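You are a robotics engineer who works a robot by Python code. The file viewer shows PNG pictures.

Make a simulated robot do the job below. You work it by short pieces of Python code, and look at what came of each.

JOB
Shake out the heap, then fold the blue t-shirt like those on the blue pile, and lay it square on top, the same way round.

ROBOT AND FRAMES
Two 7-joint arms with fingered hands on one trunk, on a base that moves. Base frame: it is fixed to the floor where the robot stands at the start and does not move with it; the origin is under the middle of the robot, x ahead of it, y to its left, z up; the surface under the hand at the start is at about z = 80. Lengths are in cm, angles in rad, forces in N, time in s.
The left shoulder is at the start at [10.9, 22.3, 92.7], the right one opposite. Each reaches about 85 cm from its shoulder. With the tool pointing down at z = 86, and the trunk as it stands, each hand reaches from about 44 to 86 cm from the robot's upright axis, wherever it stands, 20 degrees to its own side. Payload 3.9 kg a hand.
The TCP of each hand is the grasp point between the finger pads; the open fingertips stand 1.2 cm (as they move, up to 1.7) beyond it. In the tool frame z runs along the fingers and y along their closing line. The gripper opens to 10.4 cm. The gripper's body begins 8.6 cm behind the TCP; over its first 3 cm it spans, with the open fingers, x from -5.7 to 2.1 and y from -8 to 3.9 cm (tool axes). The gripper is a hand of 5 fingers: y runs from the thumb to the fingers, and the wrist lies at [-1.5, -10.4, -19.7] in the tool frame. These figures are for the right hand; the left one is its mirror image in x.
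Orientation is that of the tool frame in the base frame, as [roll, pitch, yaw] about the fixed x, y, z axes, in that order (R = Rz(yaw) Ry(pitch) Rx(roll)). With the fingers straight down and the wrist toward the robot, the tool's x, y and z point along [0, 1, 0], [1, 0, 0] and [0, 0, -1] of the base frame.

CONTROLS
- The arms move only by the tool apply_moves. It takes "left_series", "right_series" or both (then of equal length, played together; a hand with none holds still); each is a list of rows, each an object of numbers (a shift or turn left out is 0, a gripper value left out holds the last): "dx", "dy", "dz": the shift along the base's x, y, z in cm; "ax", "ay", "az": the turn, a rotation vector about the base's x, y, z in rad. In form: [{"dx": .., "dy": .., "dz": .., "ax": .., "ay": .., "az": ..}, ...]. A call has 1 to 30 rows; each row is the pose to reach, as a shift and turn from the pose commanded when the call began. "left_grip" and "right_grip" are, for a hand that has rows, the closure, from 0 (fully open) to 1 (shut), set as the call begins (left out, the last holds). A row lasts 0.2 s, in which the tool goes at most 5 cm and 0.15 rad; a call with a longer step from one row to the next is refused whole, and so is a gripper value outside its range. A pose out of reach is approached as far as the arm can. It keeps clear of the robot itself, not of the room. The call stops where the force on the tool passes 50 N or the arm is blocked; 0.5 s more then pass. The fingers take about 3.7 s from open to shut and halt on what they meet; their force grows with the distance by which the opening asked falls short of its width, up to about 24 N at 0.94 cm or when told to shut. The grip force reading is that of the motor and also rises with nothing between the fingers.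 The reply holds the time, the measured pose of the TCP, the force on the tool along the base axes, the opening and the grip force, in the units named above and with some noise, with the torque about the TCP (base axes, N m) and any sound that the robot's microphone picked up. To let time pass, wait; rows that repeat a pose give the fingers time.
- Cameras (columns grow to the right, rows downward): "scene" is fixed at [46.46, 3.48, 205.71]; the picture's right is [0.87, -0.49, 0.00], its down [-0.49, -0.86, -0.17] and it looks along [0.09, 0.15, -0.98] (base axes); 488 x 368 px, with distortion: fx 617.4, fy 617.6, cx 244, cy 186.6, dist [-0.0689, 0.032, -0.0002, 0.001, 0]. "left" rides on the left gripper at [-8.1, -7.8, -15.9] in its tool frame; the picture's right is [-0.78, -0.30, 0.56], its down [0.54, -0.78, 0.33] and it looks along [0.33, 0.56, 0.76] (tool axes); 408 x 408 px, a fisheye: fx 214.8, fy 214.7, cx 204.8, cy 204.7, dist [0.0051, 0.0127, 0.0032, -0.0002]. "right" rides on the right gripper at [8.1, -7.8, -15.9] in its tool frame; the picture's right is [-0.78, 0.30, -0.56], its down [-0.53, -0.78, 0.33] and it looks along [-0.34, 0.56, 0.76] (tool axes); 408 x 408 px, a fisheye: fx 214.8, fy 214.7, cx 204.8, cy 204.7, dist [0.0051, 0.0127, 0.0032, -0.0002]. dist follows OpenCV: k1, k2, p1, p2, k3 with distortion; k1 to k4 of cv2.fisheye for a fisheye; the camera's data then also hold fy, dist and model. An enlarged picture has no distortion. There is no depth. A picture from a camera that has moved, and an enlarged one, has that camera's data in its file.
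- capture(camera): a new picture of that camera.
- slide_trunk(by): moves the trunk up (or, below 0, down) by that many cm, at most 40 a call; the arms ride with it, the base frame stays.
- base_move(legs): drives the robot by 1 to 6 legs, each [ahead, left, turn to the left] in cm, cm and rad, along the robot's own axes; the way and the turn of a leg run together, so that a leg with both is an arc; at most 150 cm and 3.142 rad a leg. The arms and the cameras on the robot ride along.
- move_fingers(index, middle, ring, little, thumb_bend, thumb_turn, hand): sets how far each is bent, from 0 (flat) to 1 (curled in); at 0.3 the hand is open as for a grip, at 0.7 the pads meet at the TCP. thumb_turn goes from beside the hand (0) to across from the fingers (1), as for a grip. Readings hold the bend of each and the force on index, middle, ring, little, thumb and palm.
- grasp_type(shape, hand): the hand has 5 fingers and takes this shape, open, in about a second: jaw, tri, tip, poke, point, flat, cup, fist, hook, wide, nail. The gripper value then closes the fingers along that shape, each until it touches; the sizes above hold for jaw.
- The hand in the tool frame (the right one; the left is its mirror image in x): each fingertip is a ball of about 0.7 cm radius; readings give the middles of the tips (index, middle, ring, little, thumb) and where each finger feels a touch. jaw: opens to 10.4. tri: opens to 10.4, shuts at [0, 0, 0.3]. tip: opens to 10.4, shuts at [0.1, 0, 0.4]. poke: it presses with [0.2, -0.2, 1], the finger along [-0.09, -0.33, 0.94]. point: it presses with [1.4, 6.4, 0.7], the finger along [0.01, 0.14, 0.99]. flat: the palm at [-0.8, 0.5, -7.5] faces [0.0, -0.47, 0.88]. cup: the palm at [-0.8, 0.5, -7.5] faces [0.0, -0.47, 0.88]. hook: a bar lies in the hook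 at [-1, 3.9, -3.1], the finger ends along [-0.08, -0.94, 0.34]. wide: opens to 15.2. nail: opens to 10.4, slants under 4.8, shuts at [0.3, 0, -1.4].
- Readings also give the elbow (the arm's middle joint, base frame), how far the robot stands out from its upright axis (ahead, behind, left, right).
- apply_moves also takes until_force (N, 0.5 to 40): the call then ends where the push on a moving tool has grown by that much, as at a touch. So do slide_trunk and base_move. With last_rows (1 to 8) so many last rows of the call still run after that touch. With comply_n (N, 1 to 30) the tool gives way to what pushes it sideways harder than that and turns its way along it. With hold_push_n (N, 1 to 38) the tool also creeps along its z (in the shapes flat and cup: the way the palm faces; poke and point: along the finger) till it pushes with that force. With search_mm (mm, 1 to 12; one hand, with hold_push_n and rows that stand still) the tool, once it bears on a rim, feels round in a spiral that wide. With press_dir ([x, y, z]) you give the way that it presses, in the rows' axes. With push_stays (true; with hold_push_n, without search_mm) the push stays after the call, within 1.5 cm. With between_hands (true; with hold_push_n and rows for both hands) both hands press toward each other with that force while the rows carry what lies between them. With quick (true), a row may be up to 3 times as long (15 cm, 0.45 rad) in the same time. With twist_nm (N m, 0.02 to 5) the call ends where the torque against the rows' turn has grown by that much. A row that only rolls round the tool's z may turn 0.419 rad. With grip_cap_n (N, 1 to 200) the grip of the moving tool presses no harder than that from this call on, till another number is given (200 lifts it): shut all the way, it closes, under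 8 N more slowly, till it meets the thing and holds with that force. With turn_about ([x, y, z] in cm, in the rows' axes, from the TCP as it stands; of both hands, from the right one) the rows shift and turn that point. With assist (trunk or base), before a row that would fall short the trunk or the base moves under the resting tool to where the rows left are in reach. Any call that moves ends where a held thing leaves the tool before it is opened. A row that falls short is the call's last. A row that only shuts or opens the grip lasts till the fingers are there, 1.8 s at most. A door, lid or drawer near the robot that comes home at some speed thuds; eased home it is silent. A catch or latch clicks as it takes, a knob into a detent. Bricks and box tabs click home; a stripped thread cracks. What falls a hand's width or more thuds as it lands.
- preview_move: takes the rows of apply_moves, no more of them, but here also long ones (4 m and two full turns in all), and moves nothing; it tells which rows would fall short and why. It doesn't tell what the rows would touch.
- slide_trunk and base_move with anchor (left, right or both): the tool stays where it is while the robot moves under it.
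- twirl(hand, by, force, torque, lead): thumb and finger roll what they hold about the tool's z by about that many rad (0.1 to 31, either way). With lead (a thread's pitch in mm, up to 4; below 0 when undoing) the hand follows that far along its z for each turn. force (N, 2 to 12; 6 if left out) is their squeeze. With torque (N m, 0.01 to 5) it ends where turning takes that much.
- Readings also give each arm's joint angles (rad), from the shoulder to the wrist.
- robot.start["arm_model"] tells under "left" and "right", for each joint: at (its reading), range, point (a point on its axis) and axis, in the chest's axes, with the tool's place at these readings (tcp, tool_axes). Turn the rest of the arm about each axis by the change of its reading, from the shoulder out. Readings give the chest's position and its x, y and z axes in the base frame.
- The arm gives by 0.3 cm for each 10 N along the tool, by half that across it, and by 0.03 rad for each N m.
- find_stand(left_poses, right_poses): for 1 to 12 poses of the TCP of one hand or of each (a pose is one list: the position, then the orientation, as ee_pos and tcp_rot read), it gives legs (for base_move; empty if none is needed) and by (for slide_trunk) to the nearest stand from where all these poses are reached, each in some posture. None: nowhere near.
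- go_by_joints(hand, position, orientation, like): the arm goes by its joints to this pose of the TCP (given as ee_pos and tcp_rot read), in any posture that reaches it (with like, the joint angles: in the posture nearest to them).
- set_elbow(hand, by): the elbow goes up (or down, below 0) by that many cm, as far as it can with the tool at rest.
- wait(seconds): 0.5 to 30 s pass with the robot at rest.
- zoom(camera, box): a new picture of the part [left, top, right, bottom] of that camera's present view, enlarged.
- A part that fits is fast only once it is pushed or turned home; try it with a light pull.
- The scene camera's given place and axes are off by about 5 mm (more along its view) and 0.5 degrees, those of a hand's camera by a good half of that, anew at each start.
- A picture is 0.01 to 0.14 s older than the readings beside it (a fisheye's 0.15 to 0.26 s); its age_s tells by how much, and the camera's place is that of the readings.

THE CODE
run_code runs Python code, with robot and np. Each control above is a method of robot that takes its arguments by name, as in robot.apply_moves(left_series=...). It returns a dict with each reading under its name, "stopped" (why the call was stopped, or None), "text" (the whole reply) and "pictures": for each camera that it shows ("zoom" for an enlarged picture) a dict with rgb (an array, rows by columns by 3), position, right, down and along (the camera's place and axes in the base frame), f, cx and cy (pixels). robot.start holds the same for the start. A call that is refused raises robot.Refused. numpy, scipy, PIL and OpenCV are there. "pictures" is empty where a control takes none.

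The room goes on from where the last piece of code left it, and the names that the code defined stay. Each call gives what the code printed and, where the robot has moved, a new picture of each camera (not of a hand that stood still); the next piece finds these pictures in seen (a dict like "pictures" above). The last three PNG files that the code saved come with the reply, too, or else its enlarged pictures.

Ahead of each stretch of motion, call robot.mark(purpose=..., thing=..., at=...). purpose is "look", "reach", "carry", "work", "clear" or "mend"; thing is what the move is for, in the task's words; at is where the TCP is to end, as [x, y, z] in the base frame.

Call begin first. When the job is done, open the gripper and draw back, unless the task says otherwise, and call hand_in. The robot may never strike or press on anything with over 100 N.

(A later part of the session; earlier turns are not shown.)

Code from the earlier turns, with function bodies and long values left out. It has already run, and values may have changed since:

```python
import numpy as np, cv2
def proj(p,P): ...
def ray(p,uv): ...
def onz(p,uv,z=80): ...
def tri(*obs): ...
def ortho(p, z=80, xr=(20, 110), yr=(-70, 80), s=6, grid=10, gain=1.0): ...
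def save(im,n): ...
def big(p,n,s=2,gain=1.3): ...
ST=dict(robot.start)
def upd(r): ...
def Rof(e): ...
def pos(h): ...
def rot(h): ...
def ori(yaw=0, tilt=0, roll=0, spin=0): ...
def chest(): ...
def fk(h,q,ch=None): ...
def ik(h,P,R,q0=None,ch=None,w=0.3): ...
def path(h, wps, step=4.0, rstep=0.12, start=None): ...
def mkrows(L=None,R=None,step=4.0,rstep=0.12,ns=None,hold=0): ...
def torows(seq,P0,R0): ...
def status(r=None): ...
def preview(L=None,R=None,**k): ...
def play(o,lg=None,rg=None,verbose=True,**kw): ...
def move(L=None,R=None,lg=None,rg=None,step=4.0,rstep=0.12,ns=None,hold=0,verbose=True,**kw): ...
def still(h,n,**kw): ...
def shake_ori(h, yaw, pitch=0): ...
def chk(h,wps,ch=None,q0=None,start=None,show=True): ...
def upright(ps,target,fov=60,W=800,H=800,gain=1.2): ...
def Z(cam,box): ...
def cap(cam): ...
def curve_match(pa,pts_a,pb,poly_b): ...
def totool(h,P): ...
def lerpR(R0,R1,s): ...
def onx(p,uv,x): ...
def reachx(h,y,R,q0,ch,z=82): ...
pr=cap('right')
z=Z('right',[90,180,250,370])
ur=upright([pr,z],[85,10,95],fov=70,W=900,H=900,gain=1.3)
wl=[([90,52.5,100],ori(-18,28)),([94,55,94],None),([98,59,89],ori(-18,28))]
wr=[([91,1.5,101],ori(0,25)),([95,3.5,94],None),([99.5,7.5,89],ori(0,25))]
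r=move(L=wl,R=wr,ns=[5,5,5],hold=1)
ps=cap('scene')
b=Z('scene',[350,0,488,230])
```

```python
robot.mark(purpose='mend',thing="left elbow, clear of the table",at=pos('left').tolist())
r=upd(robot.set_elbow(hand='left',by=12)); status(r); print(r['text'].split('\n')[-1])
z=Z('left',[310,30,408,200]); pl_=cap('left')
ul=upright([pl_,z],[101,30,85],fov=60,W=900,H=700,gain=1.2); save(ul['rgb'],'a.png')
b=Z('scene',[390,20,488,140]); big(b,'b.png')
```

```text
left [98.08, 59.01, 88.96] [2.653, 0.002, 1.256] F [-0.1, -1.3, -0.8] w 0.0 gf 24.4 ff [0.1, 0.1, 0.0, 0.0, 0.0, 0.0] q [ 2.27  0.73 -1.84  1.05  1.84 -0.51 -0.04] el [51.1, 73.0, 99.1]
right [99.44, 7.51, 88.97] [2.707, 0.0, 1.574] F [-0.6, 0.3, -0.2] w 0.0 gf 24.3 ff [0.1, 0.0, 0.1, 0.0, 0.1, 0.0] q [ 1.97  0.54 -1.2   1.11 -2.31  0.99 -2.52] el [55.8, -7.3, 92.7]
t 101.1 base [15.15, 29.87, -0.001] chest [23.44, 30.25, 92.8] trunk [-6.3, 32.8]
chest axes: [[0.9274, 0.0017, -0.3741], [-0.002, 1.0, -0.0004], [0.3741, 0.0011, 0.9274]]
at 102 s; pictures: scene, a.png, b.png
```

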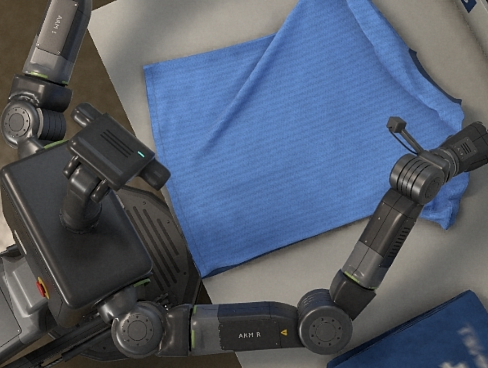

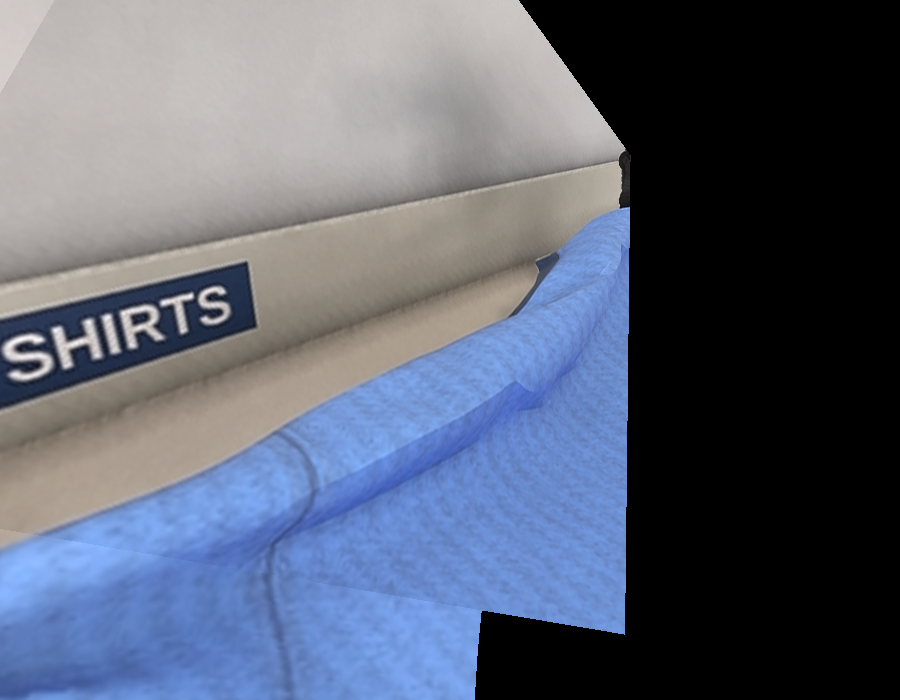

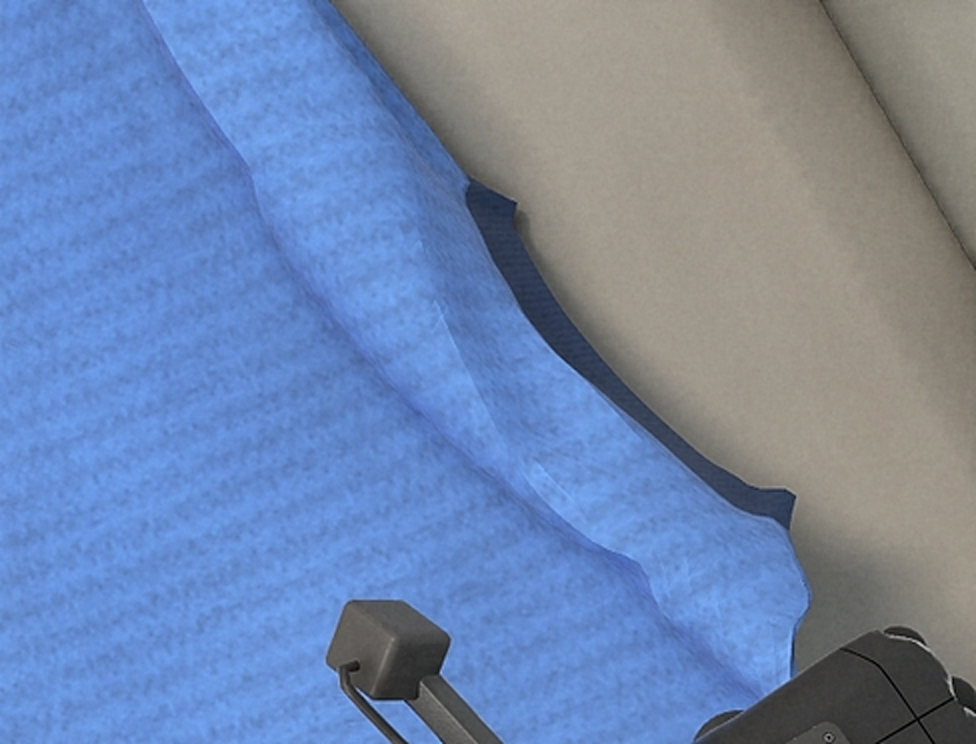

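```python
robot.mark(purpose='carry',thing="the t-shirt: lay it flat, face down",at=[95.5,58.5,82.4])
wl=[([95.5,58.6,82.5],ori(-20,25))]; wr=[([99,7.5,82.5],ori(0,20))]
chk('left',wl);chk('right',wr)
r=move(L=wl,R=wr,ns=[7],hold=1)
ps=cap('scene')
save(ortho(ps,z=80.3,xr=(30,120),yr=(-20,75),s=9),'a.png')
```

```text
left 0 q [ 2.22  0.8  -1.9   1.19  1.78 -0.43  0.01] err 0.0 0.0 elbow [50. 75. 97.] wrist [79. 66. 96.]
right 0 q [ 1.89  0.53 -1.22  1.1  -2.31  0.97 -2.51] err 0.0 0.0 elbow [56. -7. 90.] wrist [82.  6. 97.]
left [95.3, 58.58, 82.56] [2.702, -0.003, 1.221] F [0.5, -0.5, 0.0] w 0.0 gf 23.9 ff [0.0, 0.0, 0.0, 0.0, 0.0, 0.0] q [ 2.24  0.81 -1.92  1.23  1.76 -0.42  0.05] el [49.7, 75.1, 97.7]
right [98.95, 7.53, 82.57] [2.787, -0.003, 1.567] F [-0.3, 0.2, 1.2] w 0.0 gf 23.9 ff [0.1, 0.0, 0.0, 0.0, 0.1, 0.1] q [ 1.89  0.55 -1.23  1.12 -2.31  0.98 -2.49] el [55.7, -7.4, 90.4]
t 104.1 base [15.15, 29.87, -0.001] chest [23.41, 30.26, 92.79] trunk [-6.3, 32.8]
at 104 s; pictures: scene, right, left, a.png
```

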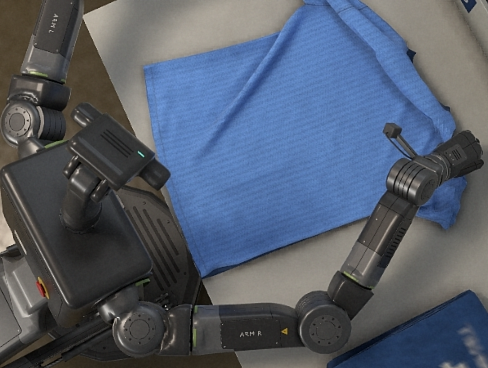

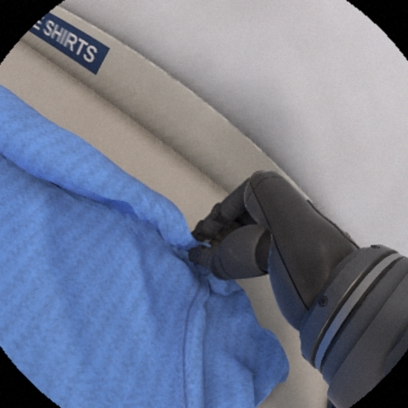

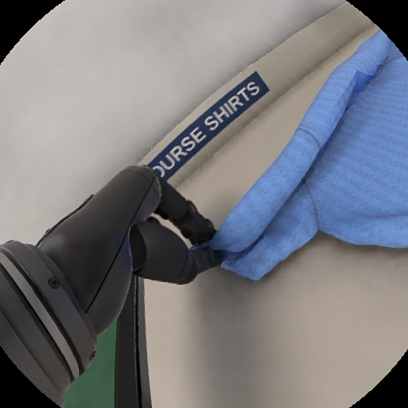

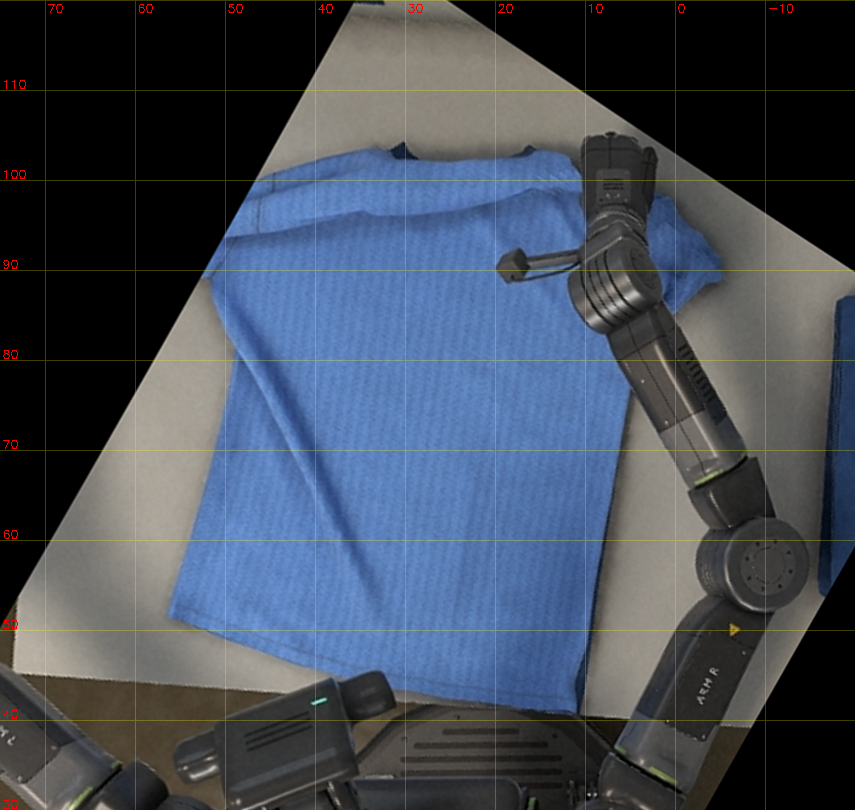

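```python
b=Z('scene',[120,40,220,130]); save(ortho(b,z=80.3,xr=(42,66),yr=(42,66),s=30,grid=2,gain=1.2),'a.png')
RHm=ori(-102,0)
wl=[([94.5,60.5,89],ori(-25,22)),([70,62,96],ori(-70,8)),([54,55.2,87],RHm),([54,55.2,81.5],RHm),([45.5,56.5,83],ori(-100,0))]
chk('left',wl); preview(L=wl)
```

```text
left 0 q [ 2.26  0.79 -1.75  1.04  1.99 -0.71 -0.3 ] err 0.0 0.0 elbow [50. 74. 99.] wrist [ 80.  69. 103.]
left 1 q [ 2.47  1.11 -1.57  1.38  2.32 -1.53 -0.78] err 0.0 0.0 elbow [ 41.  81. 100.] wrist [ 67.  75. 114.]
left 2 q [ 2.41  1.31 -1.57  2.03  2.42 -1.53 -0.92] err 0.0 0.0 elbow [36. 84. 96.] wrist [ 58.  65. 107.]
left 3 q [ 2.32  1.36 -1.63  2.11  2.33 -1.43 -1.  ] err 0.0 0.0 elbow [35. 84. 94.] wrist [ 58.  65. 101.]
left 4 q [ 2.41  1.6  -1.55  2.34  2.42 -1.51 -0.88] err 0.0 0.0 elbow [28. 85. 92.] wrist [ 49.  67. 103.]
preview 19 rows: every row is in reach
left fingertips at the last pose, as now bent (base frame): [[44.9, 56.2, 82.5], [46.3, 55.6, 82.5], [48.2, 56.0, 83.0], [49.7, 55.5, 84.2], [45.8, 57.5, 82.6]]
at 104 s; pictures: scene, a.png
```

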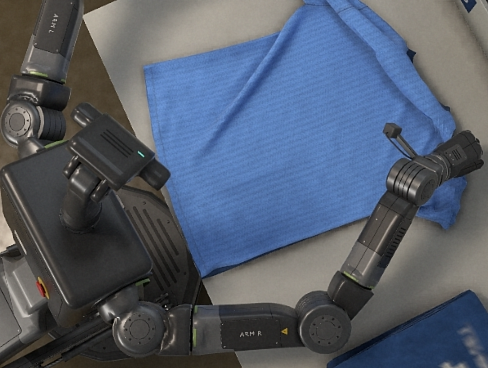

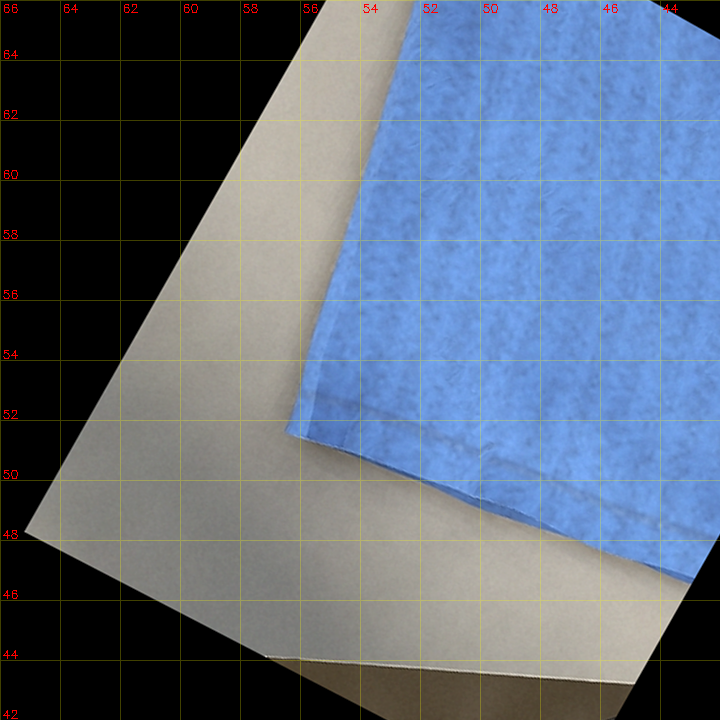

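```python
robot.mark(purpose='reach',thing="the t-shirt's left hem corner",at=[53.8,53.8,81.3])
RHm=ori(-104,0)
r=move(L=[([95.3,58.8,82.8],None),([94.5,60.5,89],ori(-25,22))],lg=0.48,ns=[5,3])
r=move(L=[([70,61,95],ori(-70,8)),([53.9,53.9,86.5],RHm)],ns=[8,6])
pl_=cap('left'); z=Z('left',[130,150,300,320])
save(ortho(z,z=80.3,xr=(42,66),yr=(42,66),s=30,grid=2,gain=1.2),'a.png')
ps=cap('scene')
save(ortho(ps,z=80.3,xr=(30,120),yr=(-20,75),s=9),'b.png')
```

```text
left [94.5, 60.42, 89.02] [2.765, 0.007, 1.137] F [0.6, -0.3, -0.1] w 5.42 gf 0.1 ff [0.0, 0.0, 0.0, 0.1, 0.1, 0.1] q [ 2.26  0.79 -1.73  1.05  1.96 -0.73 -0.27] el [50.0, 74.5, 98.6]
right [98.96, 7.52, 82.57] [2.787, -0.003, 1.567] F [0.0, 0.2, 0.9] w 0.0 gf 24.2 ff [0.1, 0.1, 0.0, 0.1, 0.1, 0.0] q [ 1.89  0.55 -1.23  1.12 -2.31  0.98 -2.49] el [55.7, -7.5, 90.4]
t 107.2 base [15.15, 29.87, -0.001] chest [23.42, 30.27, 92.78] trunk [-6.3, 32.8]
left [53.83, 53.96, 86.48] [3.136, -0.005, -0.246] F [-0.1, -0.1, 0.0] w 5.42 gf 0.1 ff [0.0, 0.1, 0.0, 0.1, 0.0, 0.0] q [ 2.39  1.28 -1.56  2.06  2.42 -1.5  -0.92] el [36.7, 83.4, 96.3]
right [98.96, 7.54, 82.57] [2.787, -0.003, 1.567] F [-0.1, 0.1, 1.1] w 0.0 gf 23.8 ff [0.0, 0.0, 0.0, 0.0, 0.0, 0.0] q [ 1.89  0.54 -1.23  1.11 -2.31  0.97 -2.49] el [55.8, -7.4, 90.4]
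t 110.6 base [15.15, 29.87, -0.001] chest [23.3, 30.28, 92.84] trunk [-6.3, 32.8]
at 111 s; pictures: scene, left, a.png, b.png
```

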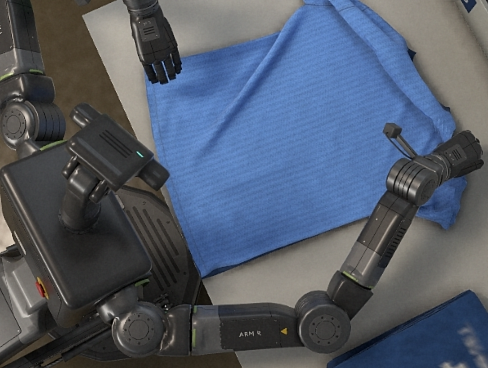

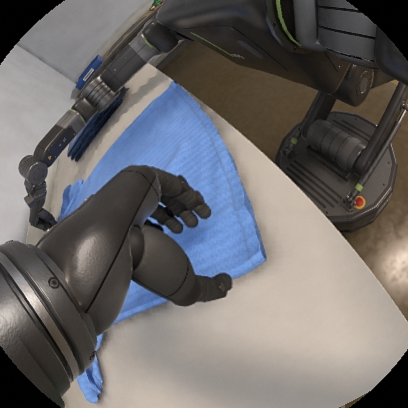

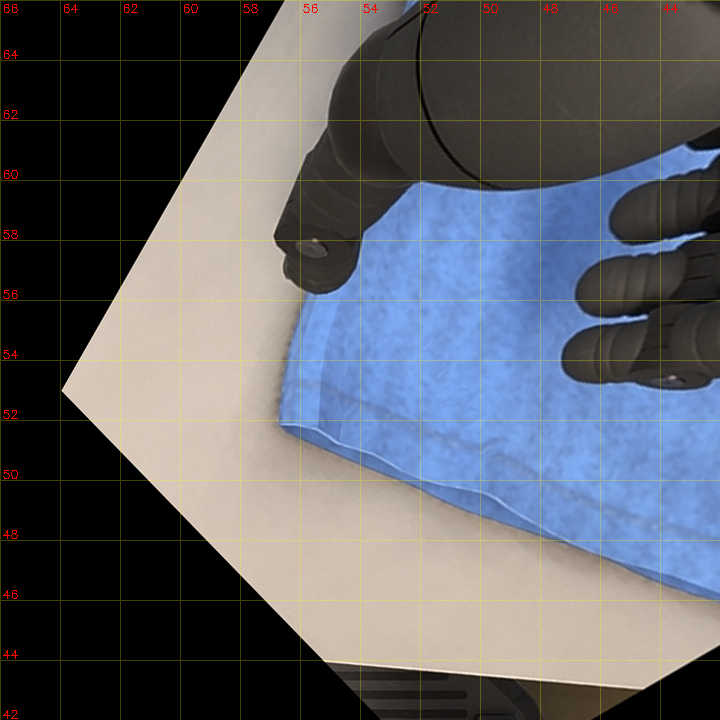

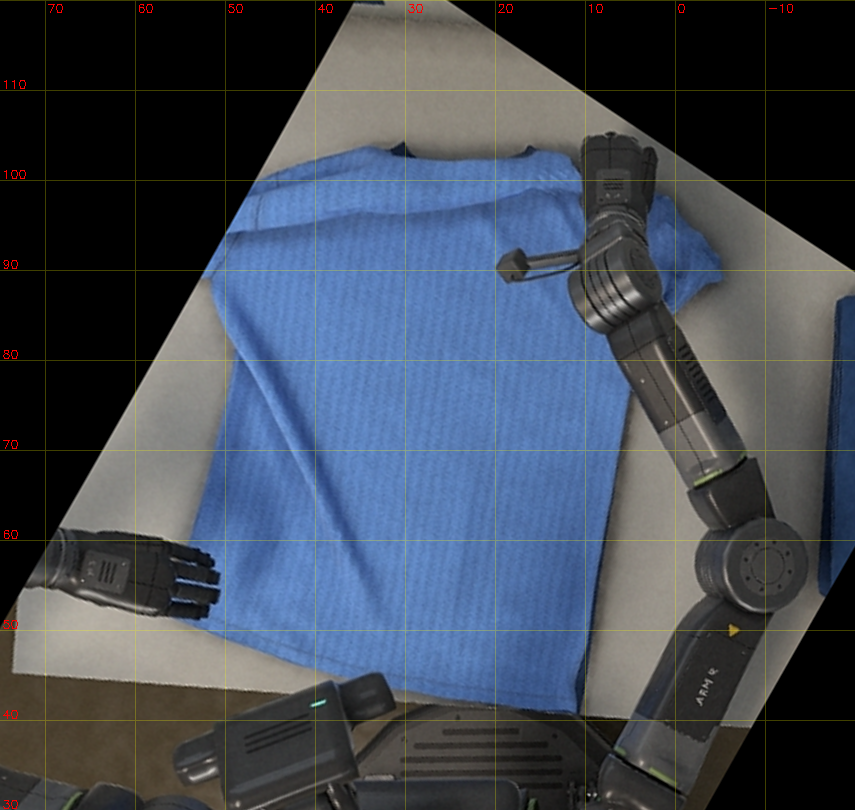

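```python
def pinch(h,P,R,push=6,n=10):
    k='L' if h=='left' else 'R'
    r=move(**{k:[([P[0],P[1],P[2]+1.2],R)]},step=2.5,verbose=False)
    r=move(**{k:[([P[0],P[1],P[2]-1.5],R)]},step=0.5,until_force=3,verbose=False); print('touch',ST[h+'_ee_pos'],ST[h+'_finger forces'],r['stopped'] is not None)
    r=upd(robot.apply_moves(**{h+'_series':[dict(dx=0.)]*2},hold_push_n=push)); print('press',ST[h+'_ee_pos'],ST[h+'_ft_force'],ST[h+'_finger forces'])
    r=upd(robot.apply_moves(**{h+'_series':[dict(dx=0.)]*n,h+'_grip':1.0},hold_push_n=push)); status(r); print(ST[h+'_fingertips'])
    return r
r=pinch('left',[53.9,54.0,81.3],RHm)
z=Z('left',[140,170,280,310]); big(z,'a.png',gain=1.1)
```

```text
touch [53.94, 53.96, 81.37] [0.0, 0.0, 0.1, 0.0, 0.0, 0.1] True
press [53.94, 53.93, 81.32] [-0.7, 1.0, 4.3] [0.0, 0.1, 0.0, 0.0, 0.0, 0.1]
left [54.04, 53.91, 81.29] [3.14, 0.002, -0.241] F [-0.2, -1.2, 5.0] w 0.82 gf 24.0 ff [0.0, 0.0, 0.0, 0.0, 0.1, 0.0] q [ 2.27  1.32 -1.59  2.12  2.33 -1.41 -0.98] el [36.1, 83.8, 94.5]
right [98.94, 7.5, 82.56] [2.787, -0.003, 1.567] F [-0.2, 0.2, 0.9] w 0.0 gf 24.2 ff [0.0, 0.0, 0.0, 0.0, 0.0, 0.0] q [ 1.89  0.54 -1.23  1.11 -2.31  0.97 -2.49] el [55.8, -7.3, 90.4]
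t 118.6 base [15.15, 29.87, -0.001] chest [23.26, 30.25, 92.84] trunk [-6.4, 32.8]
[[-0.57, 2.2, 0.27], [1.11, 1.57, 0.29], [2.86, 1.42, 0.03], [4.36, 1.7, -1.22], [-0.19, 0.7, -0.09]]
at 119 s; pictures: scene, left, a.png
```

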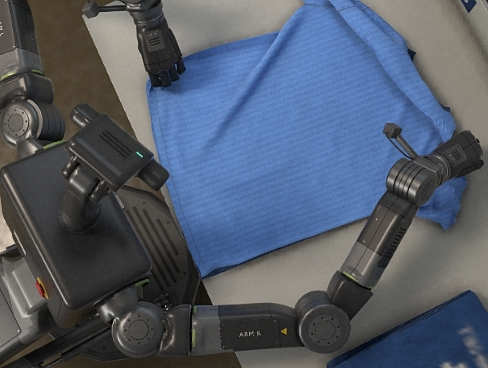

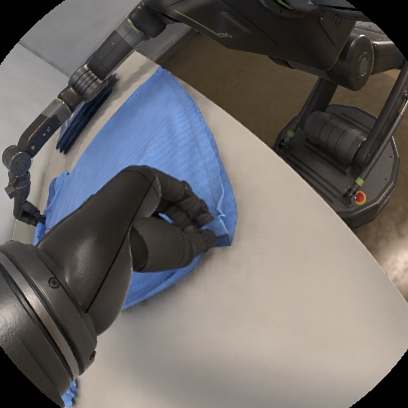

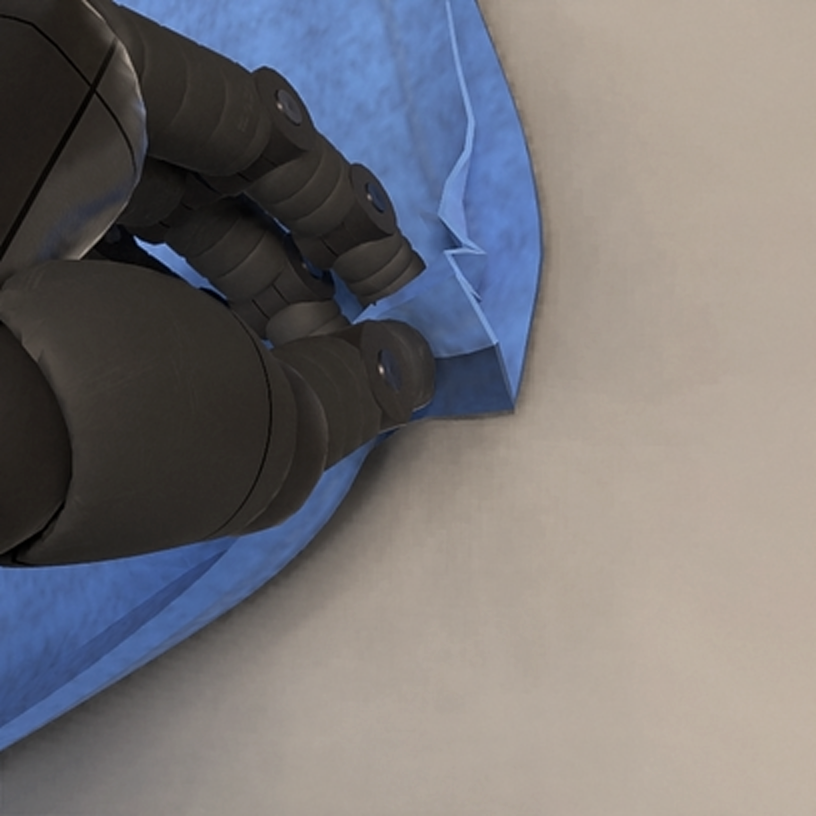

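```python
robot.mark(purpose='work',thing="the t-shirt: draw its left side straight",at=[45.5,58,83])
r=move(L=[([53.5,55.5,83.5],RHm),([45.5,58.3,83.2],ori(-100,0))],ns=[3,7],hold=1)
ps=cap('scene')
save(ortho(ps,z=80.3,xr=(30,120),yr=(-20,75),s=9),'b.png')
```

```text
left [45.42, 58.3, 82.98] [3.14, 0.005, -0.18] F [1.7, -1.7, 0.0] w 0.8 gf 24.0 ff [0.2, 0.0, 0.1, 0.0, 0.0, 0.1] q [ 2.32  1.64 -1.46  2.31  2.43 -1.57 -0.93] el [26.2, 85.3, 91.5]
right [98.96, 7.55, 82.55] [2.787, -0.003, 1.567] F [-0.4, 0.6, 0.8] w 0.0 gf 24.1 ff [0.1, 0.0, 0.0, 0.0, 0.1, 0.1] q [ 1.89  0.54 -1.23  1.11 -2.31  0.97 -2.49] el [55.8, -7.3, 90.4]
t 121.1 base [15.15, 29.87, -0.001] chest [23.28, 30.28, 92.84] trunk [-6.4, 32.8]
at 121 s; pictures: scene, left, b.png
```

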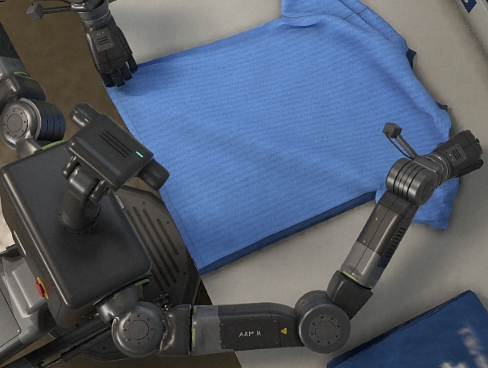

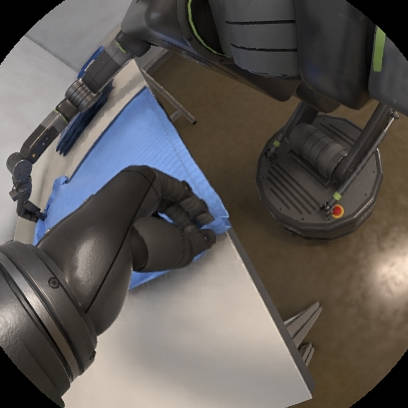

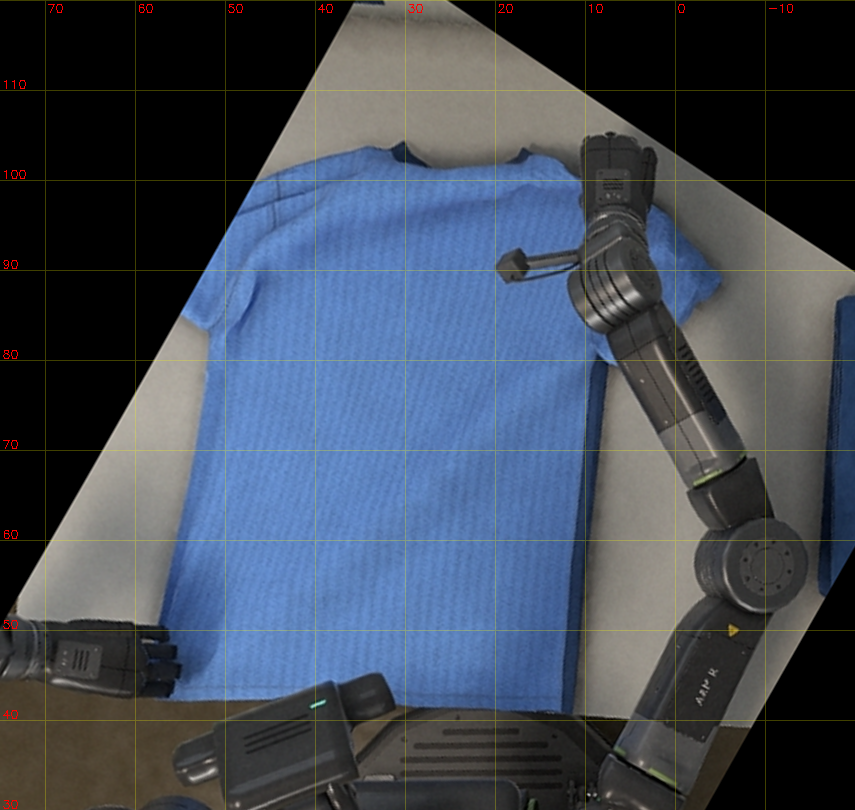

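```python
b=Z('scene',[270,0,488,165]); big(b,'a.png',gain=1.2)
pr=cap('right'); z=Z('right',[100,200,308,408])
ur=upright([pr,z],[92,8,80],fov=80,W=900,H=800,gain=1.2); save(ur['rgb'],'b.png')
c=Z('scene',[170,170,400,290]); big(c,'c.png',gain=1.3)
```

```text
at 121 s; pictures: a.png, b.png, c.png
```

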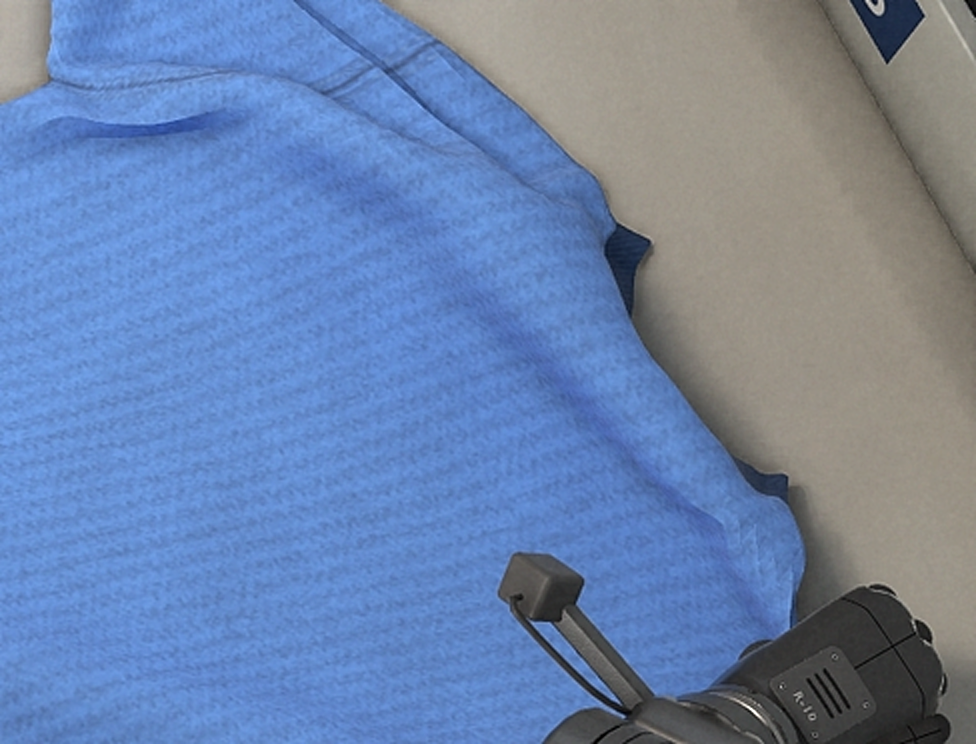

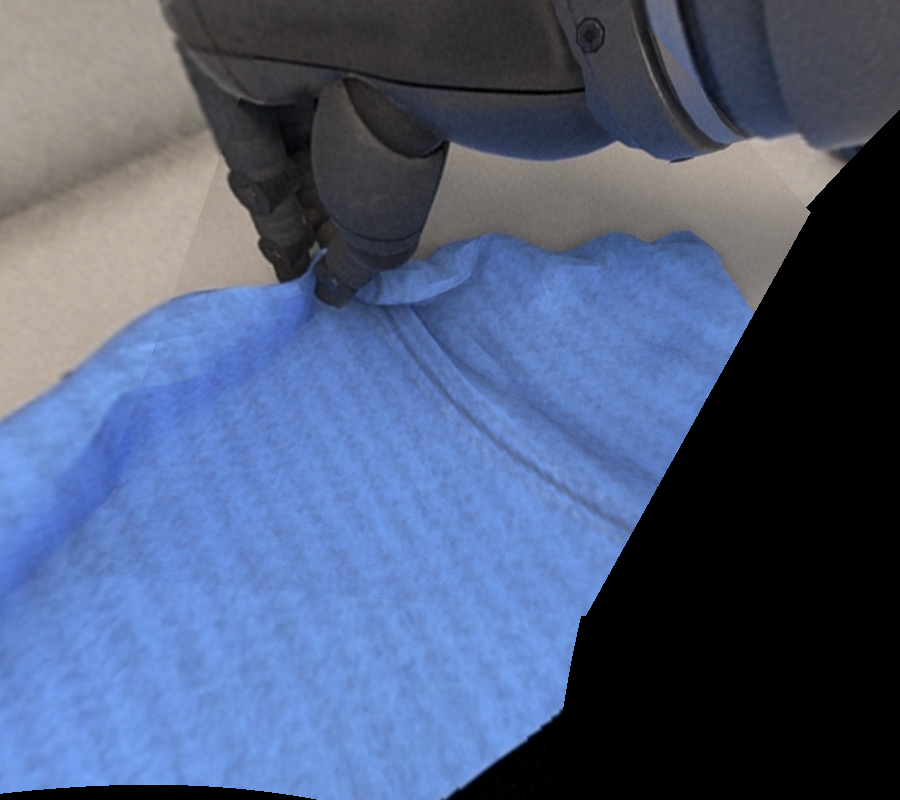

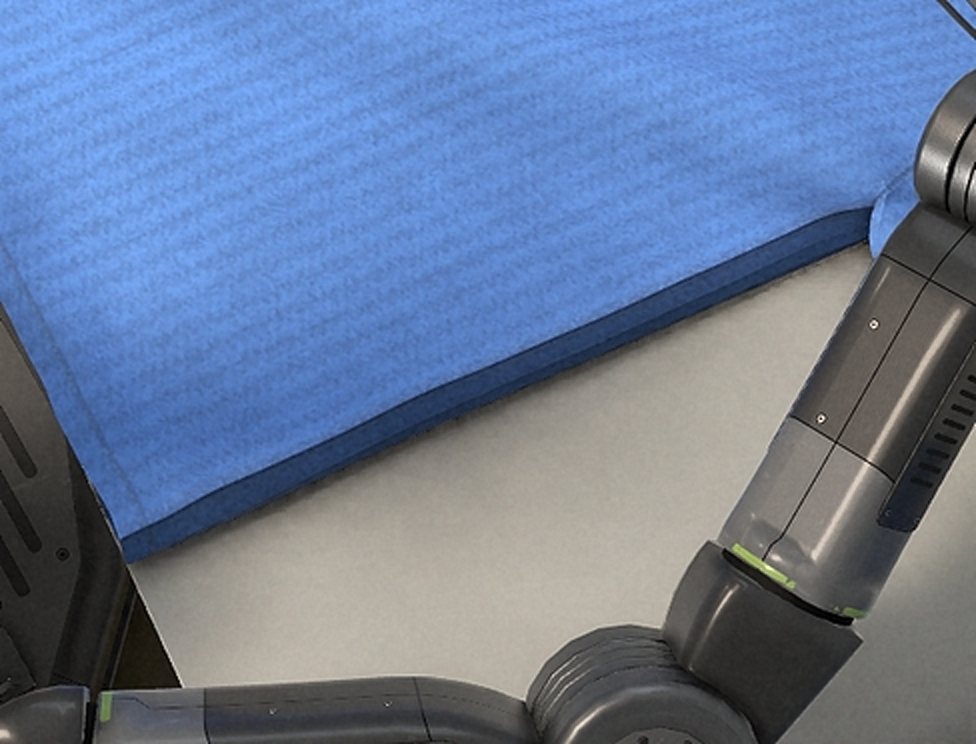

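```python
pl_=cap('left'); z=Z('left',[130,0,408,200])
ul=upright([pl_,z],[30,35,80],fov=85,W=900,H=800,gain=2.0)
im=ul['rgb'].copy()
for x in (20,25,30,35,40):
  for zz in (70,75,80,85,90):
    q=proj(ul,[x,42,zz]); cv2.circle(im,tuple(int(t) for t in q),3,(255,0,0),-1); cv2.putText(im,f'{x},{zz}',(int(q[0])+4,int(q[1])),0,0.4,(255,255,0),1)
save(im,'a.png')
for yw in (-100,-115,-130):
    preview(L=[([45,53,90],ori(yw,0)),([44,45,89],None),([43.5,41,84],None)])
```

```text
preview 8 rows: every row is in reach
left fingertips at the last pose, as now bent (base frame): [[42.5, 39.0, 83.7], [44.4, 39.4, 83.6], [46.1, 39.2, 83.9], [47.5, 38.7, 85.2], [43.2, 40.4, 84.0]]
preview 8 rows: every row is in reach
left fingertips at the last pose, as now bent (base frame): [[42.0, 39.4, 83.7], [43.9, 39.2, 83.6], [45.5, 38.6, 83.9], [46.7, 37.7, 85.2], [43.1, 40.5, 84.0]]
preview 10 rows: every row is in reach
left fingertips at the last pose, as now bent (base frame): [[41.6, 39.8, 83.7], [43.4, 39.2, 83.6], [44.8, 38.2, 83.9], [45.7, 37.0, 85.2], [42.9, 40.7, 84.0]]
at 121 s; pictures: scene, a.png
```

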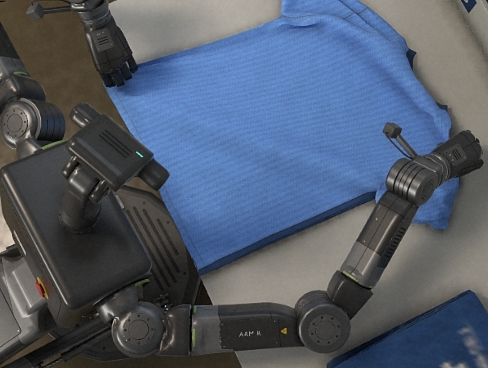

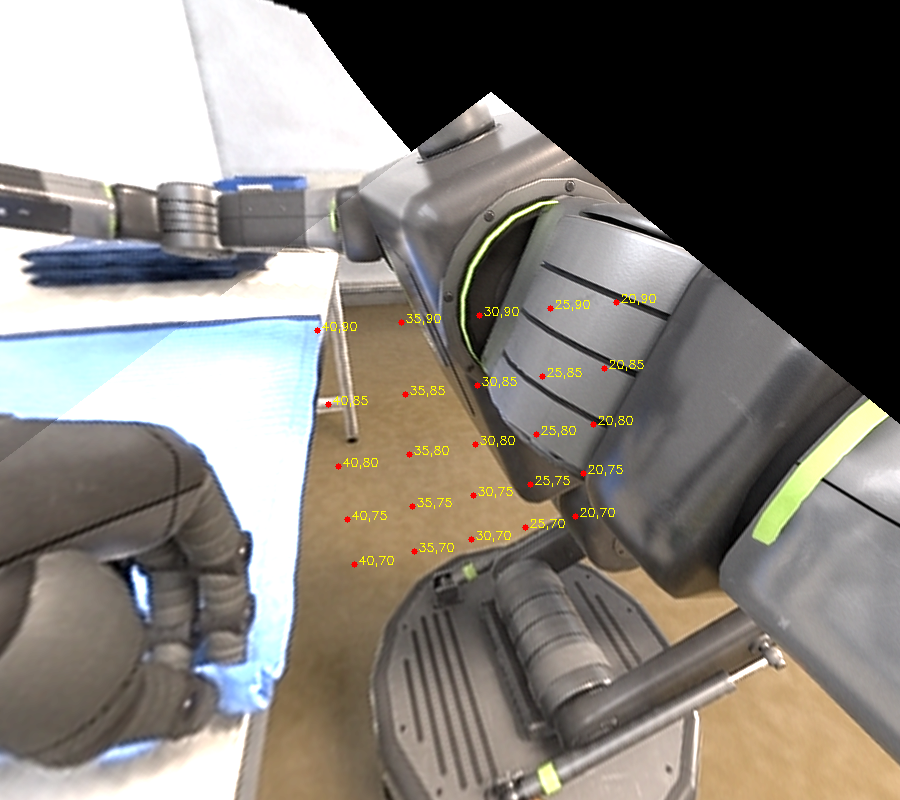

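```python
robot.mark(purpose='work',thing="the t-shirt: fold its left side in (hem)",at=[45,40,83])
Rf=ori(-102,0)
wl=[([46,55.5,87],Rf),([46.2,51,89.5],None),([46,46,89.3],None),([45.5,41.5,86.5],None),([45,39.8,83.3],None)]
chk('left',wl)
r=move(L=wl,ns=[3,3,3,3,3],hold=2)
ps=cap('scene')
save(ortho(ps,z=80.3,xr=(30,120),yr=(-20,75),s=9),'b.png')
```

```text
left 0 q [ 2.38  1.49 -1.41  2.26  2.5  -1.56 -0.81] err 0.0 0.0 elbow [31. 85. 94.] wrist [ 50.  65. 107.]
left 1 q [ 2.43  1.33 -1.38  2.27  2.53 -1.47 -0.66] err 0.0 0.0 elbow [35. 84. 96.] wrist [ 50.  61. 109.]
left 2 q [ 2.44  1.19 -1.39  2.31  2.49 -1.33 -0.53] err 0.0 0.0 elbow [39. 82. 98.] wrist [ 50.  56. 109.]
left 3 q [ 2.41  1.06 -1.44  2.39  2.38 -1.16 -0.42] err 0.0 0.0 elbow [ 42.  80. 100.] wrist [ 49.  51. 106.]
left 4 q [ 2.37  1.02 -1.5   2.46  2.26 -1.05 -0.36] err 0.0 0.0 elbow [44. 79. 99.] wrist [ 49.  50. 103.]
left [44.96, 39.83, 83.34] [-3.14, -0.002, -0.209] F [0.3, -0.1, 0.1] w 0.8 gf 24.6 ff [0.0, 0.0, 0.1, 0.1, 0.0, 0.0] q [ 2.42  1.02 -1.52  2.47  2.28 -1.04 -0.36] el [43.5, 79.4, 99.9]
right [98.93, 7.52, 82.58] [2.787, -0.003, 1.567] F [-0.3, 0.4, 0.7] w 0.0 gf 24.3 ff [0.0, 0.0, 0.0, 0.1, 0.0, 0.0] q [ 1.89  0.55 -1.23  1.12 -2.31  0.98 -2.49] el [55.8, -7.4, 90.3]
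t 125.1 base [15.15, 29.87, -0.001] chest [23.35, 30.25, 92.73] trunk [-6.4, 32.8]
at 125 s; pictures: scene, left, b.png
```

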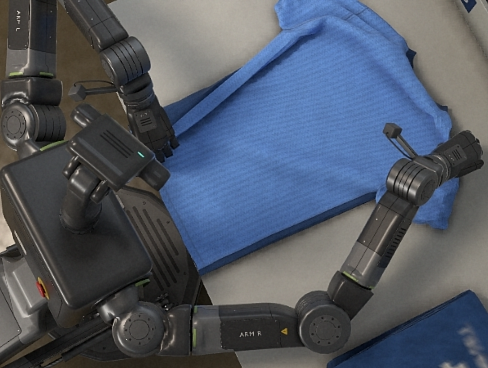

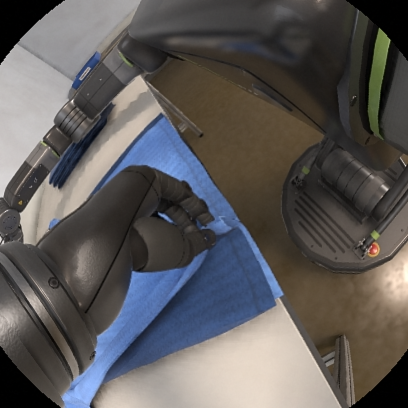

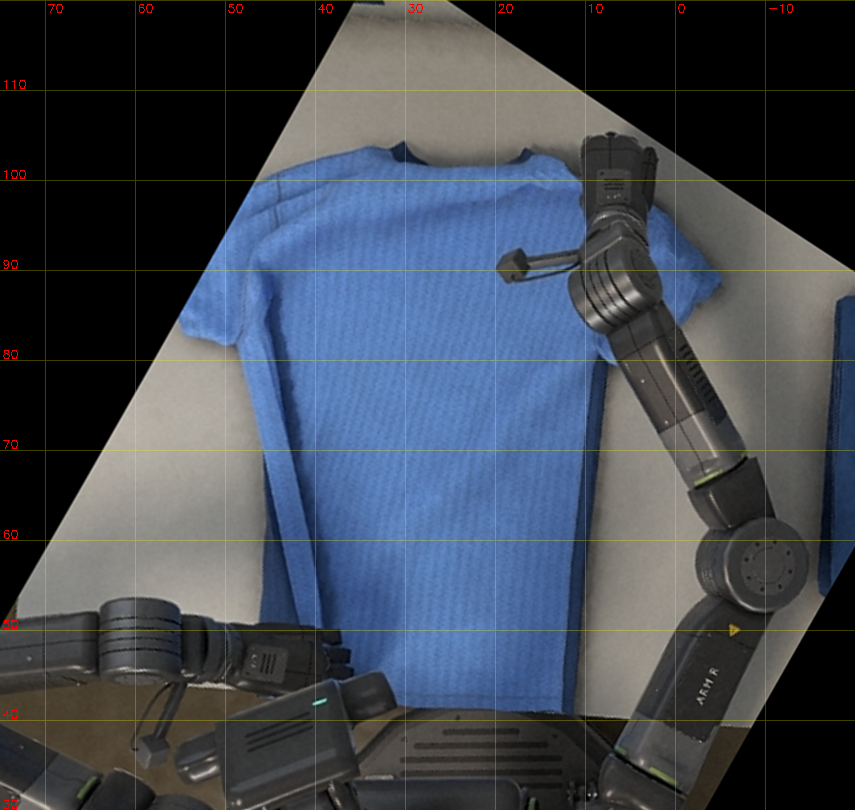

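```python
b=Z('scene',[150,0,340,170]); big(b,'a.png',gain=1.2)
pl_=cap('left'); z=Z('left',[60,190,290,408])
ul=upright([pl_,z],[52,45,81],fov=80,W=900,H=800,gain=1.2); save(ul['rgb'],'b.png')
save(ortho(z,z=80.8,xr=(36,76),yr=(30,60),s=22,grid=2,gain=1.2),'c.png')
```

```text
at 125 s; pictures: a.png, b.png, c.png
```

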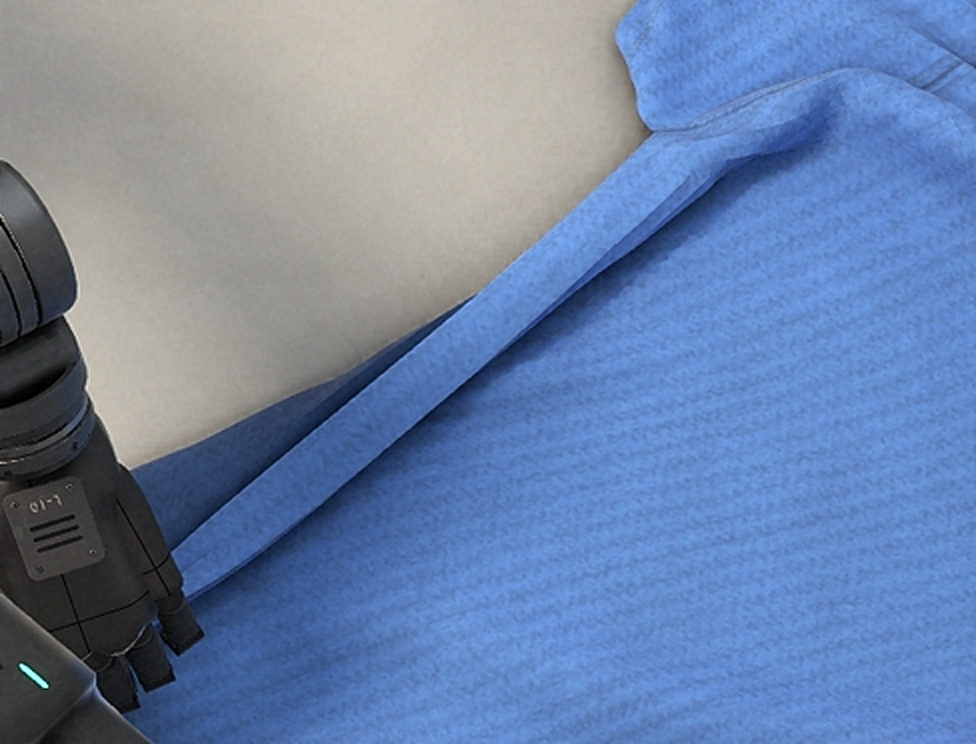

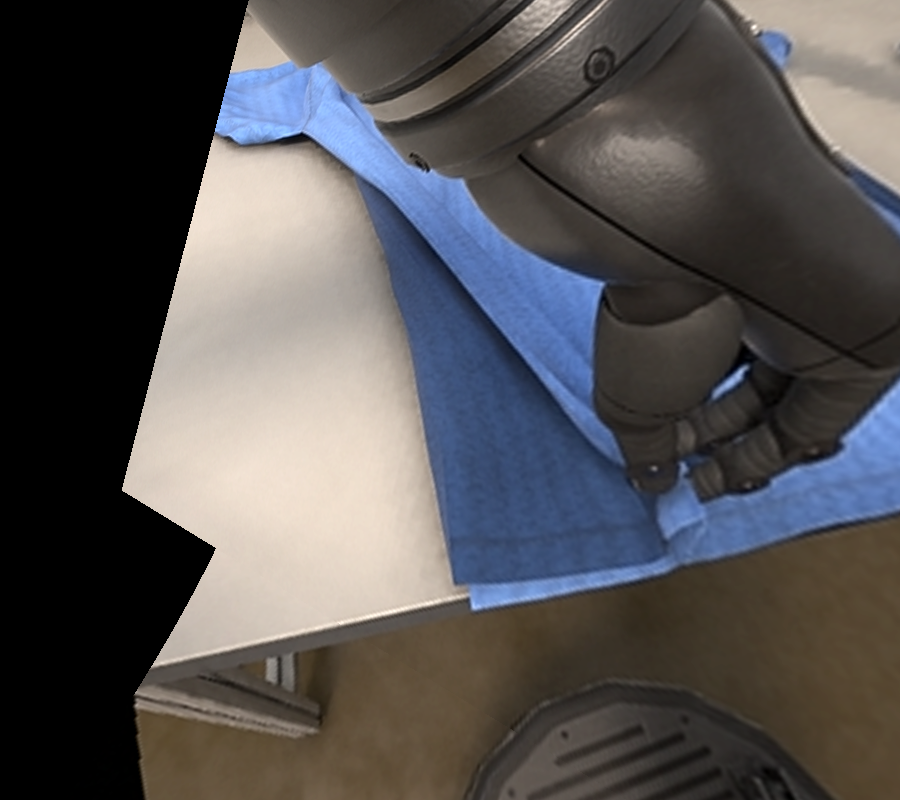

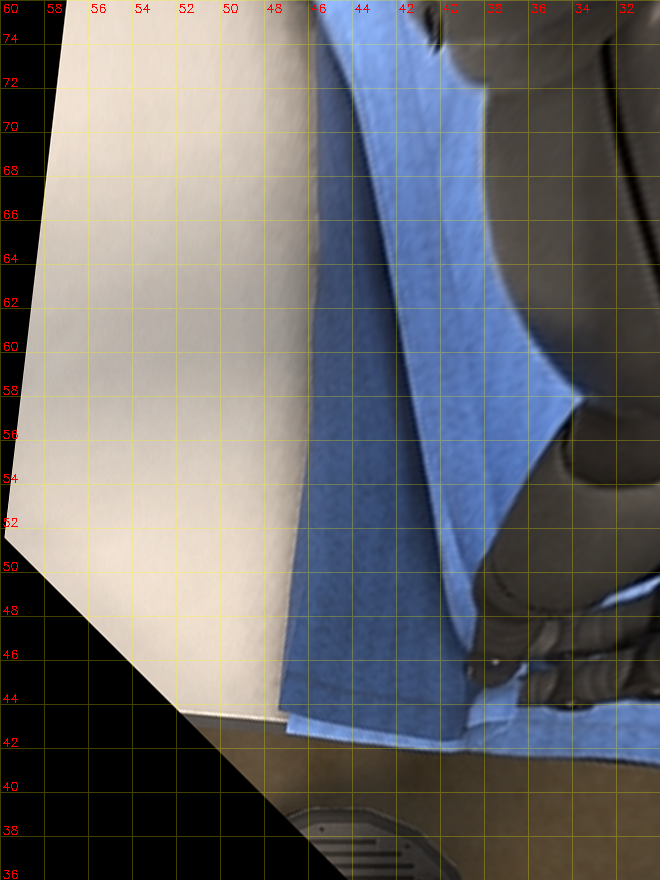

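```python
c0,C0=chest()
wr=[([97,5,91],ori(5,15)),([68,3,95],ori(60,5)),([43.8,12.6,86.5],ori(98,0)),([43.8,12.6,81.3],None),([42.5,12,85],None),([42,21,89.5],None),([41.5,28.5,83.3],None)]
for d in ([0,0],[-3,-6],[-5,-6],[-5,0]):
    print(d); ch=(c0+[d[0],d[1],0],C0)
    chk('right',wr[1:],ch=ch,start=(np.array([85,3,92.]),ori(20,10)))
```

```text
[0, 0]
right 0 q [ 1.7   0.76 -0.27  1.88 -1.48  1.98 -2.97] err 6.1 0.17 elbow [ 51. -14.  87.] wrist [ 58.  -4. 115.]
right 1 q [ 1.43  0.6  -0.05  2.45 -0.89  1.98 -2.97] err 5.7 0.15 elbow [ 51. -11.  80.] wrist [ 46.   3. 106.]
right 2 q [ 1.34  0.58 -0.11  2.48 -0.97  1.98 -2.97] err 3.0 0.06 elbow [ 51. -10.  77.] wrist [ 47.   4. 104.]
right 3 q [ 1.38  0.62 -0.01  2.48 -0.86  1.98 -2.97] err 0.7 0.01 elbow [ 50. -11.  79.] wrist [ 46.   2. 105.]
right 4 q [ 1.7   0.39 -0.34  2.44 -1.03  1.84 -2.73] err 0.3 0.01 elbow [57. -4. 86.] wrist [ 45.  11. 109.]
right 5 q [ 1.6   0.23 -0.66  2.48 -1.41  1.76 -2.72] err 0.4 0.01 elbow [58.  1. 82.] wrist [ 45.  19. 103.]
[-3, -6]
right 0 q [ 1.77  0.68 -0.44  1.82 -1.57  1.87 -2.97] err 5.1 0.16 elbow [ 50. -18.  88.] wrist [ 58.  -5. 114.]
right 1 q [ 1.49  0.43 -0.26  2.38 -1.13  1.97 -2.97] err 4.7 0.14 elbow [ 52. -11.  80.] wrist [ 47.   2. 106.]
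right 2 q [ 1.35  0.42 -0.29  2.48 -1.23  1.98 -2.97] err 1.5 0.03 elbow [ 50. -11.  76.] wrist [ 46.   3. 102.]
right 3 q [ 1.43  0.44 -0.23  2.44 -1.11  1.98 -2.95] err 0.0 0.0 elbow [ 51. -12.  78.] wrist [ 45.   2. 105.]
right 4 q [ 1.69  0.19 -0.48  2.31 -1.27  1.9  -2.77] err 0.0 0.0 elbow [56. -3. 85.] wrist [ 45.  11. 109.]
right 5 q [ 1.57  0.07 -0.76  2.32 -1.6   1.8  -2.8 ] err 0.0 0.0 elbow [55.  1. 80.] wrist [ 44.  18. 103.]
[-5, -6]
right 0 q [ 1.82  0.72 -0.55  1.79 -1.57  1.78 -2.97] err 5.7 0.19 elbow [ 47. -19.  90.] wrist [ 57.  -4. 114.]
right 1 q [ 1.51  0.42 -0.29  2.34 -1.16  1.98 -2.97] err 5.7 0.16 elbow [ 50. -11.  80.] wrist [ 46.   3. 107.]
right 2 q [ 1.37  0.42 -0.31  2.45 -1.26  1.98 -2.97] err 2.6 0.06 elbow [ 48. -11.  76.] wrist [ 44.   4. 102.]
right 3 q [ 1.45  0.44 -0.26  2.4  -1.15  1.98 -2.97] err 1.0 0.02 elbow [ 49. -12.  79.] wrist [ 45.   2. 105.]
right 4 q [ 1.67  0.2  -0.48  2.26 -1.3   1.92 -2.85] err 0.0 0.0 elbow [53. -4. 84.] wrist [ 45.  11. 109.]
right 5 q [ 1.55  0.09 -0.74  2.27 -1.61  1.81 -2.88] err 0.0 0.0 elbow [53.  0. 80.] wrist [ 44.  18. 103.]
[-5, 0]
right 0 q [ 1.75  0.73 -0.37  1.8  -1.57  1.92 -2.97] err 8.0 0.25 elbow [ 47. -13.  88.] wrist [ 56.  -2. 115.]
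right 1 q [ 1.49  0.58 -0.16  2.37 -0.99  1.98 -2.97] err 7.7 0.22 elbow [ 48. -10.  81.] wrist [ 44.   4. 107.]
right 2 q [ 1.36  0.56 -0.17  2.48 -1.09  1.98 -2.97] err 4.8 0.09 elbow [46. -9. 77.] wrist [ 43.   6. 103.]
right 3 q [ 1.43  0.59 -0.12  2.43 -0.98  1.98 -2.97] err 3.2 0.06 elbow [ 47. -10.  79.] wrist [ 43.   4. 106.]
right 4 q [ 1.63  0.36 -0.34  2.3  -1.14  1.95 -2.91] err 1.5 0.03 elbow [52. -3. 83.] wrist [ 45.  11. 109.]
right 5 q [ 1.5   0.23 -0.59  2.37 -1.46  1.85 -2.91] err 0.0 0.0 elbow [52.  1. 79.] wrist [ 44.  18. 103.]
at 125 s; pictures: none, as the robot has not moved
```

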